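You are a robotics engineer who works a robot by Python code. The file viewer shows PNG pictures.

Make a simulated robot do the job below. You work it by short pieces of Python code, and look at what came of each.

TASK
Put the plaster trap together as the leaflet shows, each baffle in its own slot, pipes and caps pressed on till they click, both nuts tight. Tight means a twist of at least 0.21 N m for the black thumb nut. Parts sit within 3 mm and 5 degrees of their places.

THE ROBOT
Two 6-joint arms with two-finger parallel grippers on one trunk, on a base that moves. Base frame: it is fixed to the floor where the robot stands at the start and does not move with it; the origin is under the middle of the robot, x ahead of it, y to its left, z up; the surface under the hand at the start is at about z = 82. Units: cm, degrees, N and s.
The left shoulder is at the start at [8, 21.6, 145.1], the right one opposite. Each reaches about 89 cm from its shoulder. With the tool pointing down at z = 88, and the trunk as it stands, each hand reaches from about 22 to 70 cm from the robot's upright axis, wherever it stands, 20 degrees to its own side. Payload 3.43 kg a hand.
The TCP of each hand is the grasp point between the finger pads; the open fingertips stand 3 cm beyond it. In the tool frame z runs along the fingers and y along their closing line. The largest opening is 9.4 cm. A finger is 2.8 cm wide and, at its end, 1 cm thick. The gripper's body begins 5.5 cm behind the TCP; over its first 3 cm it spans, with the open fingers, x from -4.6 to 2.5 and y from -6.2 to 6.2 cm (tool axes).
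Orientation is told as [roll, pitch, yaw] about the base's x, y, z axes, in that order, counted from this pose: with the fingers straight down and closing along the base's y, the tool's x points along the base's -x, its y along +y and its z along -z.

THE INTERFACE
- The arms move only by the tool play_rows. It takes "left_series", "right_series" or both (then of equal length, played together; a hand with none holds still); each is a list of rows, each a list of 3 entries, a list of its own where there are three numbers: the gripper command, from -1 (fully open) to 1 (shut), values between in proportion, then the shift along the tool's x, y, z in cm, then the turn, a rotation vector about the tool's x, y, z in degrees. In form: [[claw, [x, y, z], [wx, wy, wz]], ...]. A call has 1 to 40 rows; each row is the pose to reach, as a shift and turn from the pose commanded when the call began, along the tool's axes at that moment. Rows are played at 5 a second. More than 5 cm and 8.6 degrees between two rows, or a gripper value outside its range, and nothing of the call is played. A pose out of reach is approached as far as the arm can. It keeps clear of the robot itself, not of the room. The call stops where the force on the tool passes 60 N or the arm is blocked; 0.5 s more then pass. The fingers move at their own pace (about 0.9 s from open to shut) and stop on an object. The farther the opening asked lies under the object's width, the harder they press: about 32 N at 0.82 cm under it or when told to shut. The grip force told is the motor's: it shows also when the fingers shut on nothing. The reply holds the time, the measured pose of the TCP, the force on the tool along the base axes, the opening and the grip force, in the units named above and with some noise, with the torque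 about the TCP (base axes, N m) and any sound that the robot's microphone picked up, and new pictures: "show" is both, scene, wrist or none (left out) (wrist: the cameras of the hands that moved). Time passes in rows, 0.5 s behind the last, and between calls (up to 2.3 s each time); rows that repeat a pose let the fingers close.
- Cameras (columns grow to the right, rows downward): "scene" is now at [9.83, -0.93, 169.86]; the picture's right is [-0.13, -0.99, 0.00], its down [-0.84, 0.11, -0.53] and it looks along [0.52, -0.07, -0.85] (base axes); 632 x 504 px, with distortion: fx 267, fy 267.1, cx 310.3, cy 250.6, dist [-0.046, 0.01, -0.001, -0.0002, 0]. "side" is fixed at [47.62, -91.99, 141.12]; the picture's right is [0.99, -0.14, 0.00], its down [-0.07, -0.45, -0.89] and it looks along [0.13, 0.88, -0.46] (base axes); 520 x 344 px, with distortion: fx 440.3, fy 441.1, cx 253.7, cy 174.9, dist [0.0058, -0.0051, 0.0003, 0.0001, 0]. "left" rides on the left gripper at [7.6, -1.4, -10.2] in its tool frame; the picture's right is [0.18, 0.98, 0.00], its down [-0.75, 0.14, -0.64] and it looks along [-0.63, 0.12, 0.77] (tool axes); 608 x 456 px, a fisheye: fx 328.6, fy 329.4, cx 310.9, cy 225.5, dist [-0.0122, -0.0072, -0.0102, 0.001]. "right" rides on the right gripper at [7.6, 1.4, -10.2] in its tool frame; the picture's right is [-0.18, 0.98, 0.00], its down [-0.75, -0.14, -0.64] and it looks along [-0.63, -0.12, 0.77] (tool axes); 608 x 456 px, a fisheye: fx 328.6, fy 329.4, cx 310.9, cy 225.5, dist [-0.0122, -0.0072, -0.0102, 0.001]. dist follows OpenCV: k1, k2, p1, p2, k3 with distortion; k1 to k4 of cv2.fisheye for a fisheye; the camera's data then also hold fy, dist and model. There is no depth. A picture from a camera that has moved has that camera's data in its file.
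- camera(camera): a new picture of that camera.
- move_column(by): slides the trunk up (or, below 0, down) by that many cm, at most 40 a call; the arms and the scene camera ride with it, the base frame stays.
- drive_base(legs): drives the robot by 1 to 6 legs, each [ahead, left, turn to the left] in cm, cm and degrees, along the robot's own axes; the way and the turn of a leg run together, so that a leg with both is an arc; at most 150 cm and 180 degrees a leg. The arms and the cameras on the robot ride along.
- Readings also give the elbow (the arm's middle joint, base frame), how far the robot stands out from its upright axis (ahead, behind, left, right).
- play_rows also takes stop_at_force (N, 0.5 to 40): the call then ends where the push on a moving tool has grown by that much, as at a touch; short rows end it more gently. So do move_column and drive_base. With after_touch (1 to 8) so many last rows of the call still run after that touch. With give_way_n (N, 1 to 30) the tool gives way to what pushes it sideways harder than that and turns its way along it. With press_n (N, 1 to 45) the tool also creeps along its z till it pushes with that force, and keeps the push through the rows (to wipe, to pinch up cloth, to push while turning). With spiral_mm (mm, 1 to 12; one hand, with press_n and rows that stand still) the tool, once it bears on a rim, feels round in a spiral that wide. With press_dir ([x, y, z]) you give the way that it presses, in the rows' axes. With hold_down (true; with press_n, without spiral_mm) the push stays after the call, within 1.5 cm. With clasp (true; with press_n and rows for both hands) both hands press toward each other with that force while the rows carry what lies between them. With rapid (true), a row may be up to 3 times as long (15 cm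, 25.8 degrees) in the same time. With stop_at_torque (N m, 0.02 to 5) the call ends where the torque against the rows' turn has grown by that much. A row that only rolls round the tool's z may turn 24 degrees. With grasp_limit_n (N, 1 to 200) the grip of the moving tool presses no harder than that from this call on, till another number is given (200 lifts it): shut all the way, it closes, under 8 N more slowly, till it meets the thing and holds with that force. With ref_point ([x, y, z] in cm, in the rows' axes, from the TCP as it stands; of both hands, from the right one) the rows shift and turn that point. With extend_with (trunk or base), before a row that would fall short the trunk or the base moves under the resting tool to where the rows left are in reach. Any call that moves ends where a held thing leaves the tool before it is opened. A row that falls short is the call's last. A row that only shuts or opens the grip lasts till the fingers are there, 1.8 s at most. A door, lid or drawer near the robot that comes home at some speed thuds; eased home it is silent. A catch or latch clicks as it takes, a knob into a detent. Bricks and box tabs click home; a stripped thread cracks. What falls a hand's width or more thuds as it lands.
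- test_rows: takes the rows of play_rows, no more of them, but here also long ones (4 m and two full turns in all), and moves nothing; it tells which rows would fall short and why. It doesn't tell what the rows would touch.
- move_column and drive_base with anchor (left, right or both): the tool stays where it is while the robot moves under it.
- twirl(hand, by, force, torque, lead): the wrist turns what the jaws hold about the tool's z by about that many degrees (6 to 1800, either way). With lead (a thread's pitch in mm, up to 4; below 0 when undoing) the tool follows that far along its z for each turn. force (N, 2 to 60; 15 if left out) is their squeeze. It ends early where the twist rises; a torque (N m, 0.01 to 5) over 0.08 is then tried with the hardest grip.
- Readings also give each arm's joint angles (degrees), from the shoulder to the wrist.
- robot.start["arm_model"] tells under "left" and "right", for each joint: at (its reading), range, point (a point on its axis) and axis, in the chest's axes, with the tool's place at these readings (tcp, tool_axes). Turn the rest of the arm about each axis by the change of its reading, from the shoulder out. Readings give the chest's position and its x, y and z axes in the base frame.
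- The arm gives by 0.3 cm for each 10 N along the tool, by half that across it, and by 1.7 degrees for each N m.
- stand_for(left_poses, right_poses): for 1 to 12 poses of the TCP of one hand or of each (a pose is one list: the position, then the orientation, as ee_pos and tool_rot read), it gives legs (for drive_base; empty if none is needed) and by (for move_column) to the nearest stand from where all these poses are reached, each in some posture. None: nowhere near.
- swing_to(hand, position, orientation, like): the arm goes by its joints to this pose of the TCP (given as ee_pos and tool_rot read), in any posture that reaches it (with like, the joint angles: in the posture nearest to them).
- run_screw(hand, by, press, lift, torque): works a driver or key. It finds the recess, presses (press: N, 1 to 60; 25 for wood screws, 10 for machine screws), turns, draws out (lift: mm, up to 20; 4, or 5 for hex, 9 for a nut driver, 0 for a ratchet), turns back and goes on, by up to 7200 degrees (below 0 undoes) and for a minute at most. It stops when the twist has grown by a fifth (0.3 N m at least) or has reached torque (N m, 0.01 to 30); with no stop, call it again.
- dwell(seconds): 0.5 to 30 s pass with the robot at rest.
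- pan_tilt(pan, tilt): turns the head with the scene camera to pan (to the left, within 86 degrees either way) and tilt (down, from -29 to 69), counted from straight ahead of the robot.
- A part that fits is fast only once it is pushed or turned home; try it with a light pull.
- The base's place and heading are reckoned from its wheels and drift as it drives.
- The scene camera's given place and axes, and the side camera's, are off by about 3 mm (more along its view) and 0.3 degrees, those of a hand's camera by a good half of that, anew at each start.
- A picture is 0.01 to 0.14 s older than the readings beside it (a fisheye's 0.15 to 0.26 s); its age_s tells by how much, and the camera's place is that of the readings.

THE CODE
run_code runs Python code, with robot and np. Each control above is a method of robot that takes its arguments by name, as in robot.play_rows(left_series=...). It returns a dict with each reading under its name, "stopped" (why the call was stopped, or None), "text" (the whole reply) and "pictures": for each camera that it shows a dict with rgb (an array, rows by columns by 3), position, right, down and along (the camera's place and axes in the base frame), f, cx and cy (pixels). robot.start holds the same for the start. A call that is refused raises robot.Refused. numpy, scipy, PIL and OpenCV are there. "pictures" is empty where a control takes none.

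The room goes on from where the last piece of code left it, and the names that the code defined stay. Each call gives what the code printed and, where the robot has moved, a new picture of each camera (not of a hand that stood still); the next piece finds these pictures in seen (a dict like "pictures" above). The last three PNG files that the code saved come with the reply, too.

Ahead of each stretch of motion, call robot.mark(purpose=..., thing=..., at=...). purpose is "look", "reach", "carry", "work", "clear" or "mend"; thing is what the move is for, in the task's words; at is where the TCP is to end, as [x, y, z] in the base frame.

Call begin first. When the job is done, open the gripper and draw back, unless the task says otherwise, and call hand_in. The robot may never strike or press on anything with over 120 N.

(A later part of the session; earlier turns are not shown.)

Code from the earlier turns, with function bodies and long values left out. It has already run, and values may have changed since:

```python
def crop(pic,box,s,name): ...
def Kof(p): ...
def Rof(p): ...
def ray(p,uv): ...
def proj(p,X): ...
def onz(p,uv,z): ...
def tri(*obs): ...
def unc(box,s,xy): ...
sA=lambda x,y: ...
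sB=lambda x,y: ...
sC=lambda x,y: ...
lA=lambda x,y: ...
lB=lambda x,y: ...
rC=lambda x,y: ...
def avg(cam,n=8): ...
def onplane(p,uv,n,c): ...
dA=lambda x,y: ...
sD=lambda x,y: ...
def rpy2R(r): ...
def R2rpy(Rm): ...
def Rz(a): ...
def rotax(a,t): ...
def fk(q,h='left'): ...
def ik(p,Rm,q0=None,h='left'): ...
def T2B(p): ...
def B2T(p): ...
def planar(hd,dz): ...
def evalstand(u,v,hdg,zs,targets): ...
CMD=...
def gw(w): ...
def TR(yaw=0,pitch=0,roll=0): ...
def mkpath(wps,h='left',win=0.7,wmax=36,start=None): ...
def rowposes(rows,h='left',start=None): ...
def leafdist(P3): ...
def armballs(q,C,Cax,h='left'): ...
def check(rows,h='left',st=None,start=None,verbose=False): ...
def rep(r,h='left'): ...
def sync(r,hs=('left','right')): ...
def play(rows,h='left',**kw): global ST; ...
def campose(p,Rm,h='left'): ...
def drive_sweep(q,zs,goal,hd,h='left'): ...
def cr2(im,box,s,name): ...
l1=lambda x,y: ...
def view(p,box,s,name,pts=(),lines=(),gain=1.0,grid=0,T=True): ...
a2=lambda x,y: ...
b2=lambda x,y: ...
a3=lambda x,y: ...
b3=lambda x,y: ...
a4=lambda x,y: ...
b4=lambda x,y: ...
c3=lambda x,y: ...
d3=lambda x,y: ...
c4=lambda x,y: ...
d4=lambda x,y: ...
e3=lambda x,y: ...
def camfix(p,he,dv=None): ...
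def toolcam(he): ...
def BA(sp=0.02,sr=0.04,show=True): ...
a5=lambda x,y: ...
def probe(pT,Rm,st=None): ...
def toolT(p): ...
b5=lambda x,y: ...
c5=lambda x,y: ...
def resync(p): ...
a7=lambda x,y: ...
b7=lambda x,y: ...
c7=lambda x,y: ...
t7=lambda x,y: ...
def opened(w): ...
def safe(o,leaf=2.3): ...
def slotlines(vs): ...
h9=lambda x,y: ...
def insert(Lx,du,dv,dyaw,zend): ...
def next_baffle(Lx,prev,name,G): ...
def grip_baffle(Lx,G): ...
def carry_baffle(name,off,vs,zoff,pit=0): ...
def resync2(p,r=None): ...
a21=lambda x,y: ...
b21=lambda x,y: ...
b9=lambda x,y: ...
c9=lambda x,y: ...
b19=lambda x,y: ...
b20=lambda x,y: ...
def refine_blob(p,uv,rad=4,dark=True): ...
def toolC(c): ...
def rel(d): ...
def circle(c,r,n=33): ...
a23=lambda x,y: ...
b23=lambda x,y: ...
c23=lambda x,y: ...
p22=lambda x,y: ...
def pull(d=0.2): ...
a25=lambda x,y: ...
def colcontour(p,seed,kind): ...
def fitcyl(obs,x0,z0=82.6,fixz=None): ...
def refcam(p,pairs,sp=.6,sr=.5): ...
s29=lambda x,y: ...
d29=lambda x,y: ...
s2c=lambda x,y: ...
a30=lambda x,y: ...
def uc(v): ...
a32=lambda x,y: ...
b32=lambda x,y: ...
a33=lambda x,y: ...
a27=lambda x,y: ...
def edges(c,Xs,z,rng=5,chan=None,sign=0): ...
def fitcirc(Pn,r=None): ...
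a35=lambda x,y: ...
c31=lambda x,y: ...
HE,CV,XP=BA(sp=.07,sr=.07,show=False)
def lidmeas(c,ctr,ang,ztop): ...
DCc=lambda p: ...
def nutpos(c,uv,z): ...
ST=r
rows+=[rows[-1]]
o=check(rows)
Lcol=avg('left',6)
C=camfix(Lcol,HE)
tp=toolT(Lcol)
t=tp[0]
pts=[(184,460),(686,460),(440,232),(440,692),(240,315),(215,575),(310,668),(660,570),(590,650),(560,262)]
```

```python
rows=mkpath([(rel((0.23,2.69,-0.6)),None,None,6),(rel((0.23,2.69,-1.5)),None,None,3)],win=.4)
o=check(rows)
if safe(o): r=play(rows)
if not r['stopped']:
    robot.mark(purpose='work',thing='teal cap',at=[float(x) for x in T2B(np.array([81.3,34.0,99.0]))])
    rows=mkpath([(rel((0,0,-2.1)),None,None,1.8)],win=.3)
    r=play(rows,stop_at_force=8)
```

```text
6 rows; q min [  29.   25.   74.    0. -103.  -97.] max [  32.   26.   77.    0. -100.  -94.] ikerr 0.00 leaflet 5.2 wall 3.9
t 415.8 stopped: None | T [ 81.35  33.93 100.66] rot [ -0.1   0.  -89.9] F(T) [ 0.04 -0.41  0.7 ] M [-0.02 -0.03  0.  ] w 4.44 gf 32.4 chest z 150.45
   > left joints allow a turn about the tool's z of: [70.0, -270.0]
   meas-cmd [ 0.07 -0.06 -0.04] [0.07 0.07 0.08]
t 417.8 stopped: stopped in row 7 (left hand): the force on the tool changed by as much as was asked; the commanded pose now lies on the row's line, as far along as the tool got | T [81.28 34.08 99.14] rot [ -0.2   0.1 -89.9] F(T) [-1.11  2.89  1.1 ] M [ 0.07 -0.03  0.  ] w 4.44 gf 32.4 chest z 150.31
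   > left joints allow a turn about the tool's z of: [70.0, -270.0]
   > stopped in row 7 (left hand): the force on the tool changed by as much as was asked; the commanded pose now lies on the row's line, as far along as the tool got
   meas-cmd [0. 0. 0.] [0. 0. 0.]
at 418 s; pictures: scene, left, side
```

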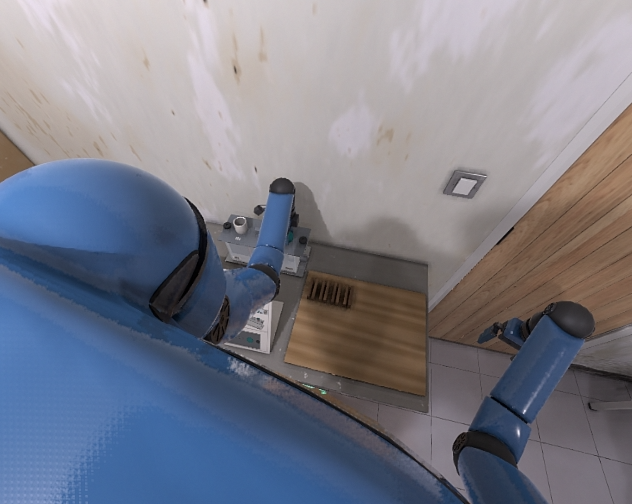

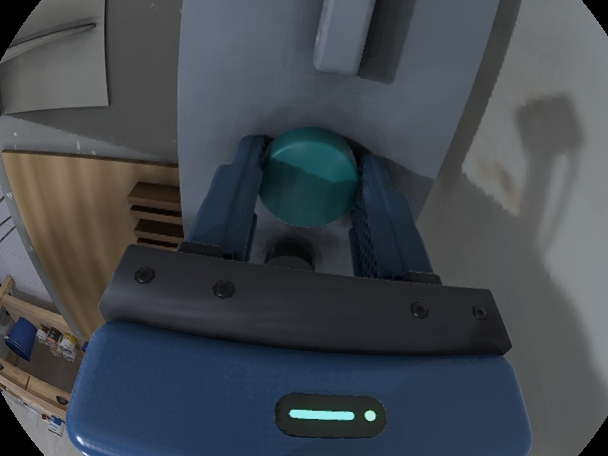

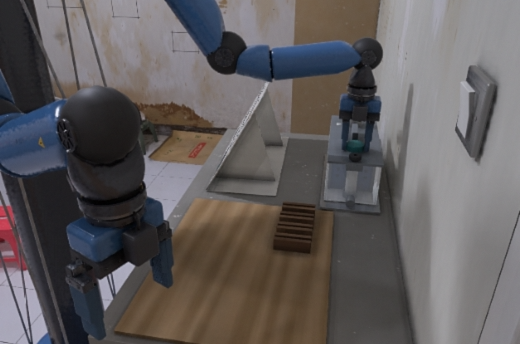

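```python
Lx=avg('left',3); resync2(Lx); CMD['left'][2]=1.0; print(B2T(CMD['left'][0]))
rows=mkpath([(rel((-0.01,0.04,-0.1)),None,None,1.0),(rel((-0.01,0.04,-0.7)),None,None,1.0)],win=.2)
rows+=[rows[-1]]
r=play(rows,stop_at_force=18)
```

```text
[81.27 34.11 99.12]
t 419.2 stopped: None | T [81.37 34.17 98.94] rot [  0.    0.1 -90. ] F(T) [-1.84  2.54 12.2 ] M [0.03 0.09 0.02] w 4.44 gf 32.6 chest z 150.4
   > left joints allow a turn about the tool's z of: [70.0, -270.0]
   > heard: snap
   meas-cmd [0.11 0.02 0.52] [-0.03 -0.18 -0.08]
at 419 s; pictures: scene, side
```

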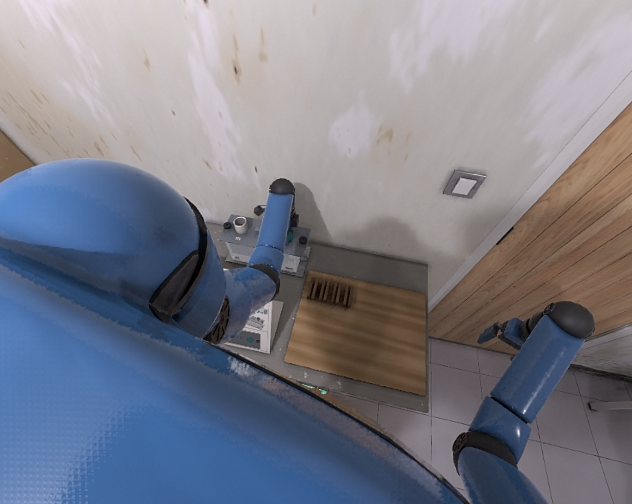

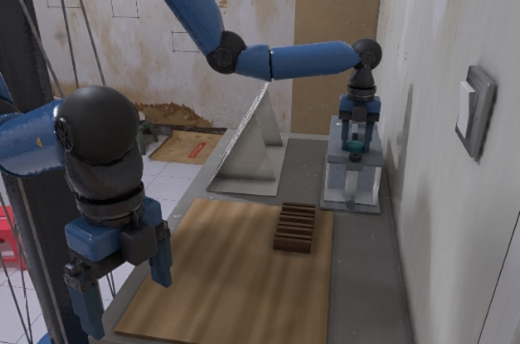

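```python
r=pull(0.68); print(r.get('left_mean force'))
```

```text
t 420.1 stopped: None | T [81.37 34.17 98.94] rot [ -0.1   0.1 -90. ] F(T) [-0.14  3.45 -1.4 ] M [0.03 0.   0.06] w 4.44 gf 32.3 chest z 150.41
   > left joints allow a turn about the tool's z of: [70.0, -270.0]
   meas-cmd [ 0.1   0.02 -0.16] [ 0.   -0.08 -0.08]
[-0.45, 2.92, -0.56]
at 420 s; pictures: scene, side
```

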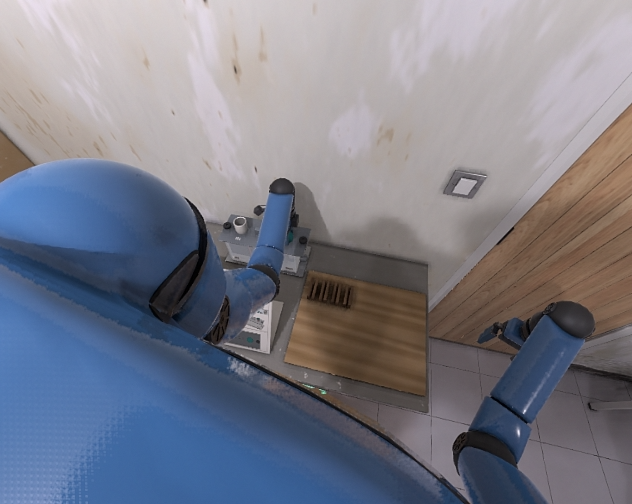

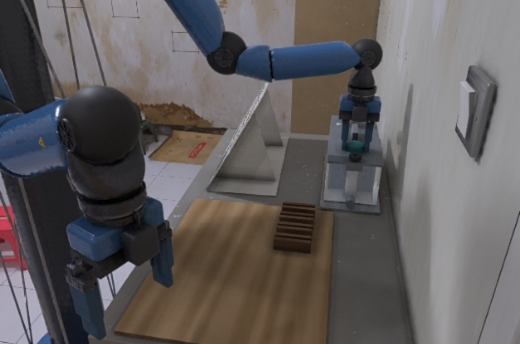

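```python
r=pull(0.11); print(r.get('left_mean force'))
```

```text
t 421.0 stopped: None | T [81.37 34.16 98.94] rot [ -0.3   0.1 -89.9] F(T) [ 0.23  1.77 -2.3 ] M [ 0.06 -0.02  0.02] w 4.44 gf 32.1 chest z 150.42
   > left joints allow a turn about the tool's z of: [70.0, -270.0]
   meas-cmd [ 0.11  0.01 -0.27] [0.07 0.11 0.02]
[0.72, 2.66, -2.54]
at 421 s; pictures: scene, side
```

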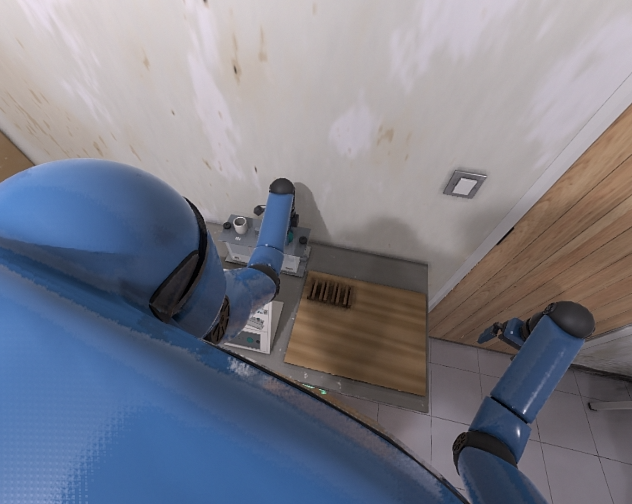

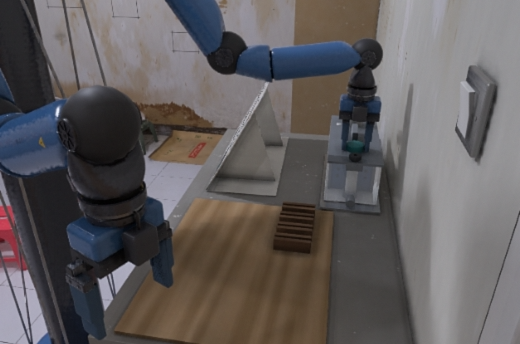

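```python
robot.mark(purpose='clear',thing='teal cap',at=[float(x) for x in T2B(np.array([66.0,10.0,103.0]))])
rows0,s0=opened(6.8)
rows=rows0+mkpath([(rel((0,0,3.2)),None,None,10),(T2B(np.array([80.5,33.0,104.3])),None,gw(8.0),10)],win=.4,start=s0)
o=check(rows)
if safe(o):
    r=play(rows)
    Lup=avg('left',4)
    rows=mkpath([(T2B(np.array([66.0,10.0,103.0])),None,-1.0,18)],win=.7)
    o=check(rows)
    if safe(o) and not r['stopped']: r=play(rows)
    view(Lup,(200,20,420,270),4,'a.png',gain=1.4)
Sx=avg('side',8); view(Sx,(305,95,405,225),8,'b.png',gain=1.4)
Sc=avg('scene',8); view(Sc,(205,200,325,290),8,'c.png',gain=1.2)
```

```text
6 rows; q min [  30.   25.   71.   -0. -107.  -97.] max [ 32.  26.  81.  -0. -97. -96.] ikerr 0.00 leaflet 4.6 wall 3.9
t 423.5 stopped: None | T [ 80.55  33.03 104.22] rot [  0.    0.1 -89.9] F(T) [-0.19  0.25 -0.3 ] M [ 0.02  0.01 -0.04] w 8.04 gf 0.1 chest z 150.4
   > left joints allow a turn about the tool's z of: [70.0, -260.0]
   meas-cmd [ 0.05  0.03 -0.08] [-0.03 -0.18  0.02]
11 rows; q min [  -2.    8.   81.   -0. -112.  -96.] max [  30.   25.  104.    0. -107.  -63.] ikerr 0.00 leaflet 5.1 wall 4.8
t 425.9 stopped: None | T [ 65.98   9.82 102.92] rot [  0.2   0.1 -89.7] F(T) [ 0.63  0.01 -0.3 ] M [-0.02  0.02 -0.02] w 9.15 gf 0.0 chest z 150.4
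   > left joints allow a turn about the tool's z of: [100.0, -230.0]
   meas-cmd [-0.02 -0.18 -0.08] [-0.09 -0.37  0.22]
at 426 s; pictures: scene, left, side, a.png, b.png, c.png
```

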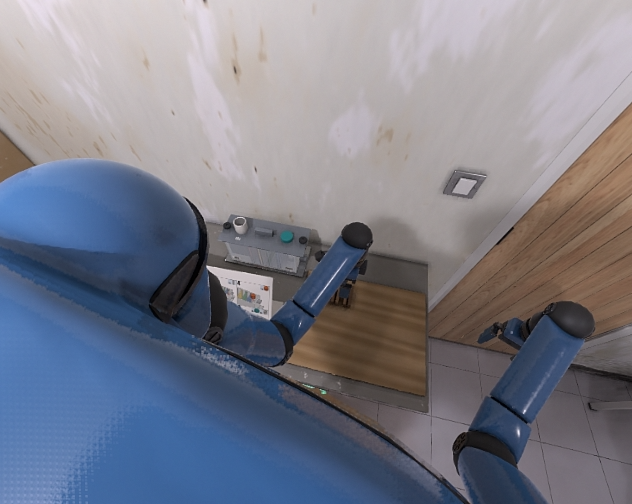

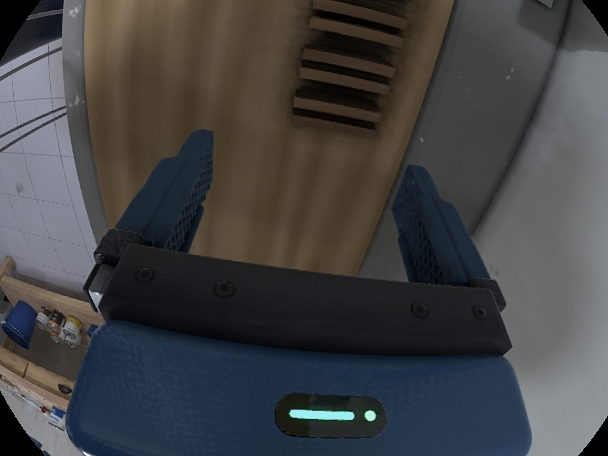

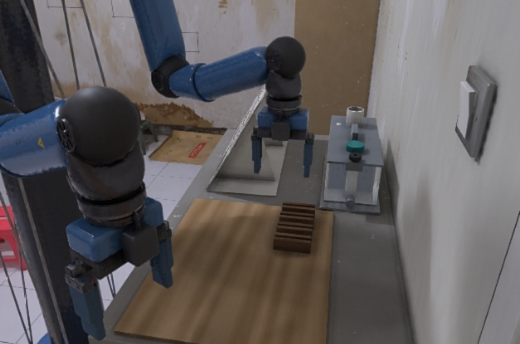

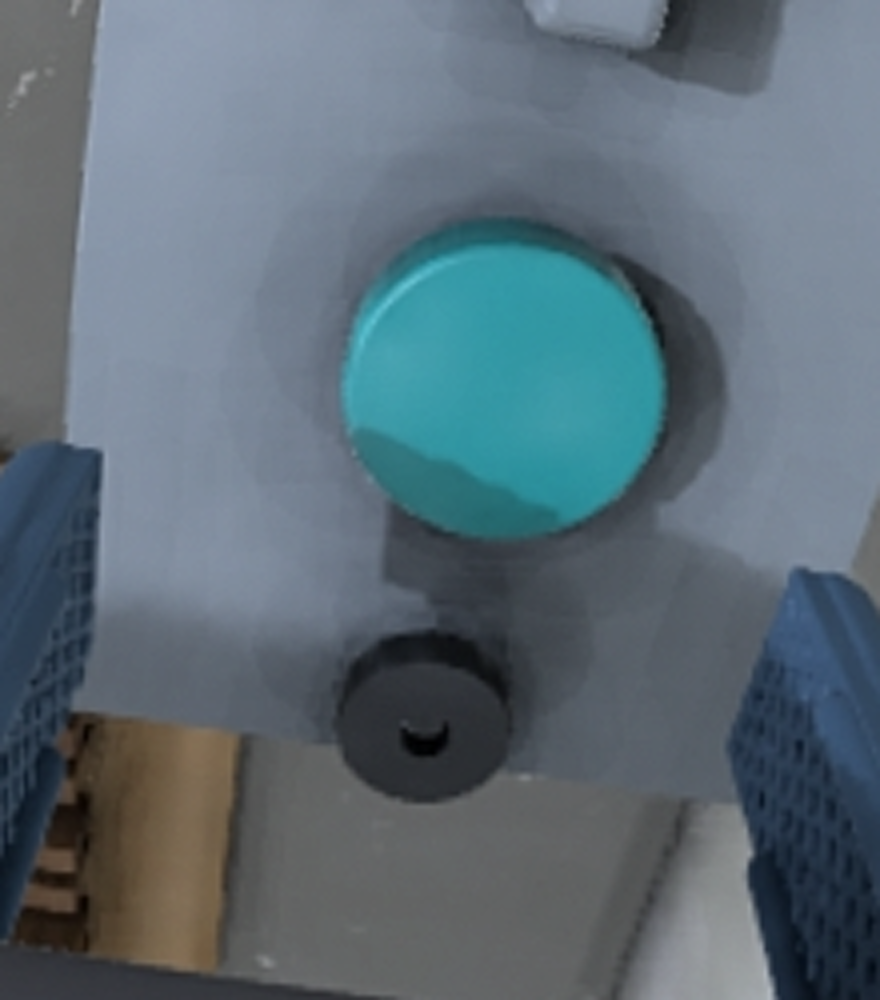

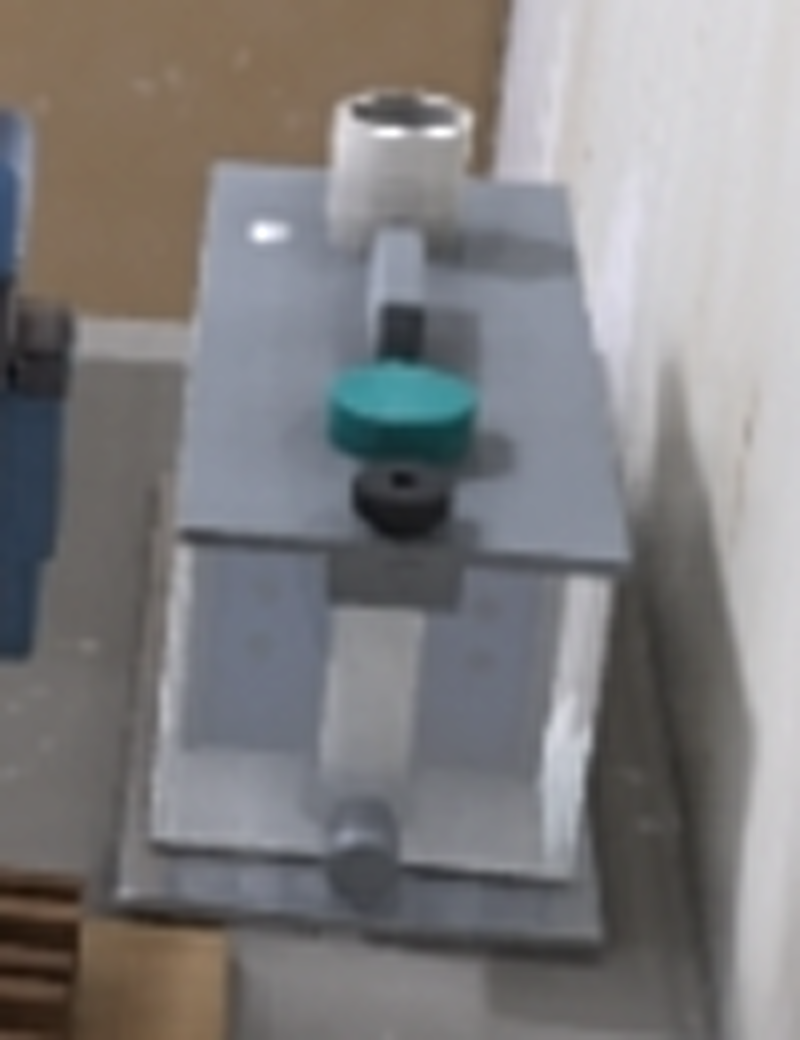

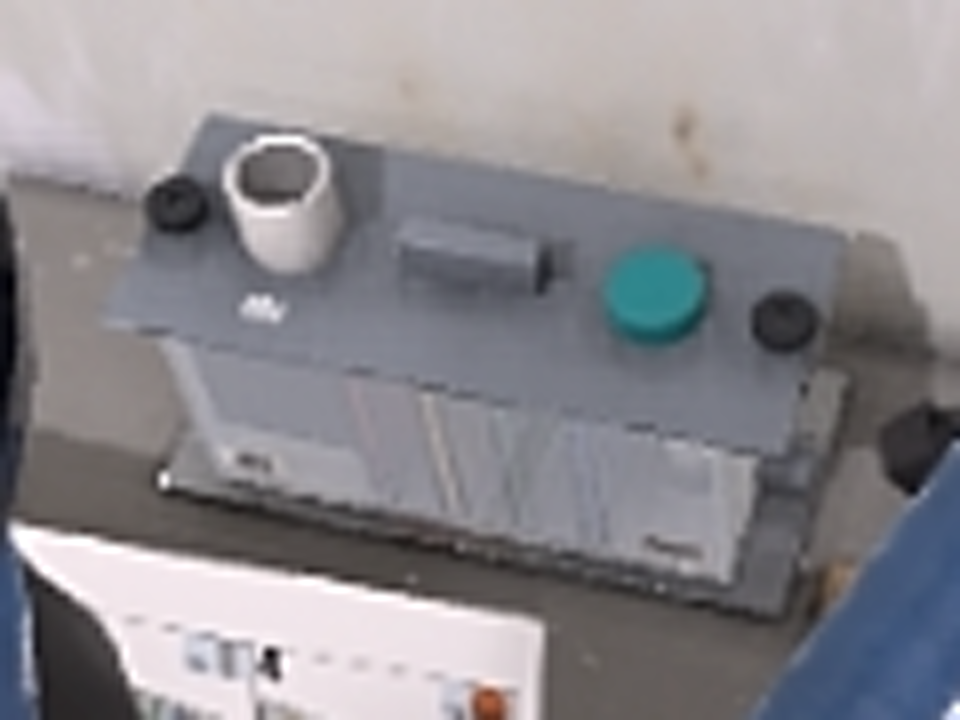

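Request:
hand_in()

```text
Handed in.
```

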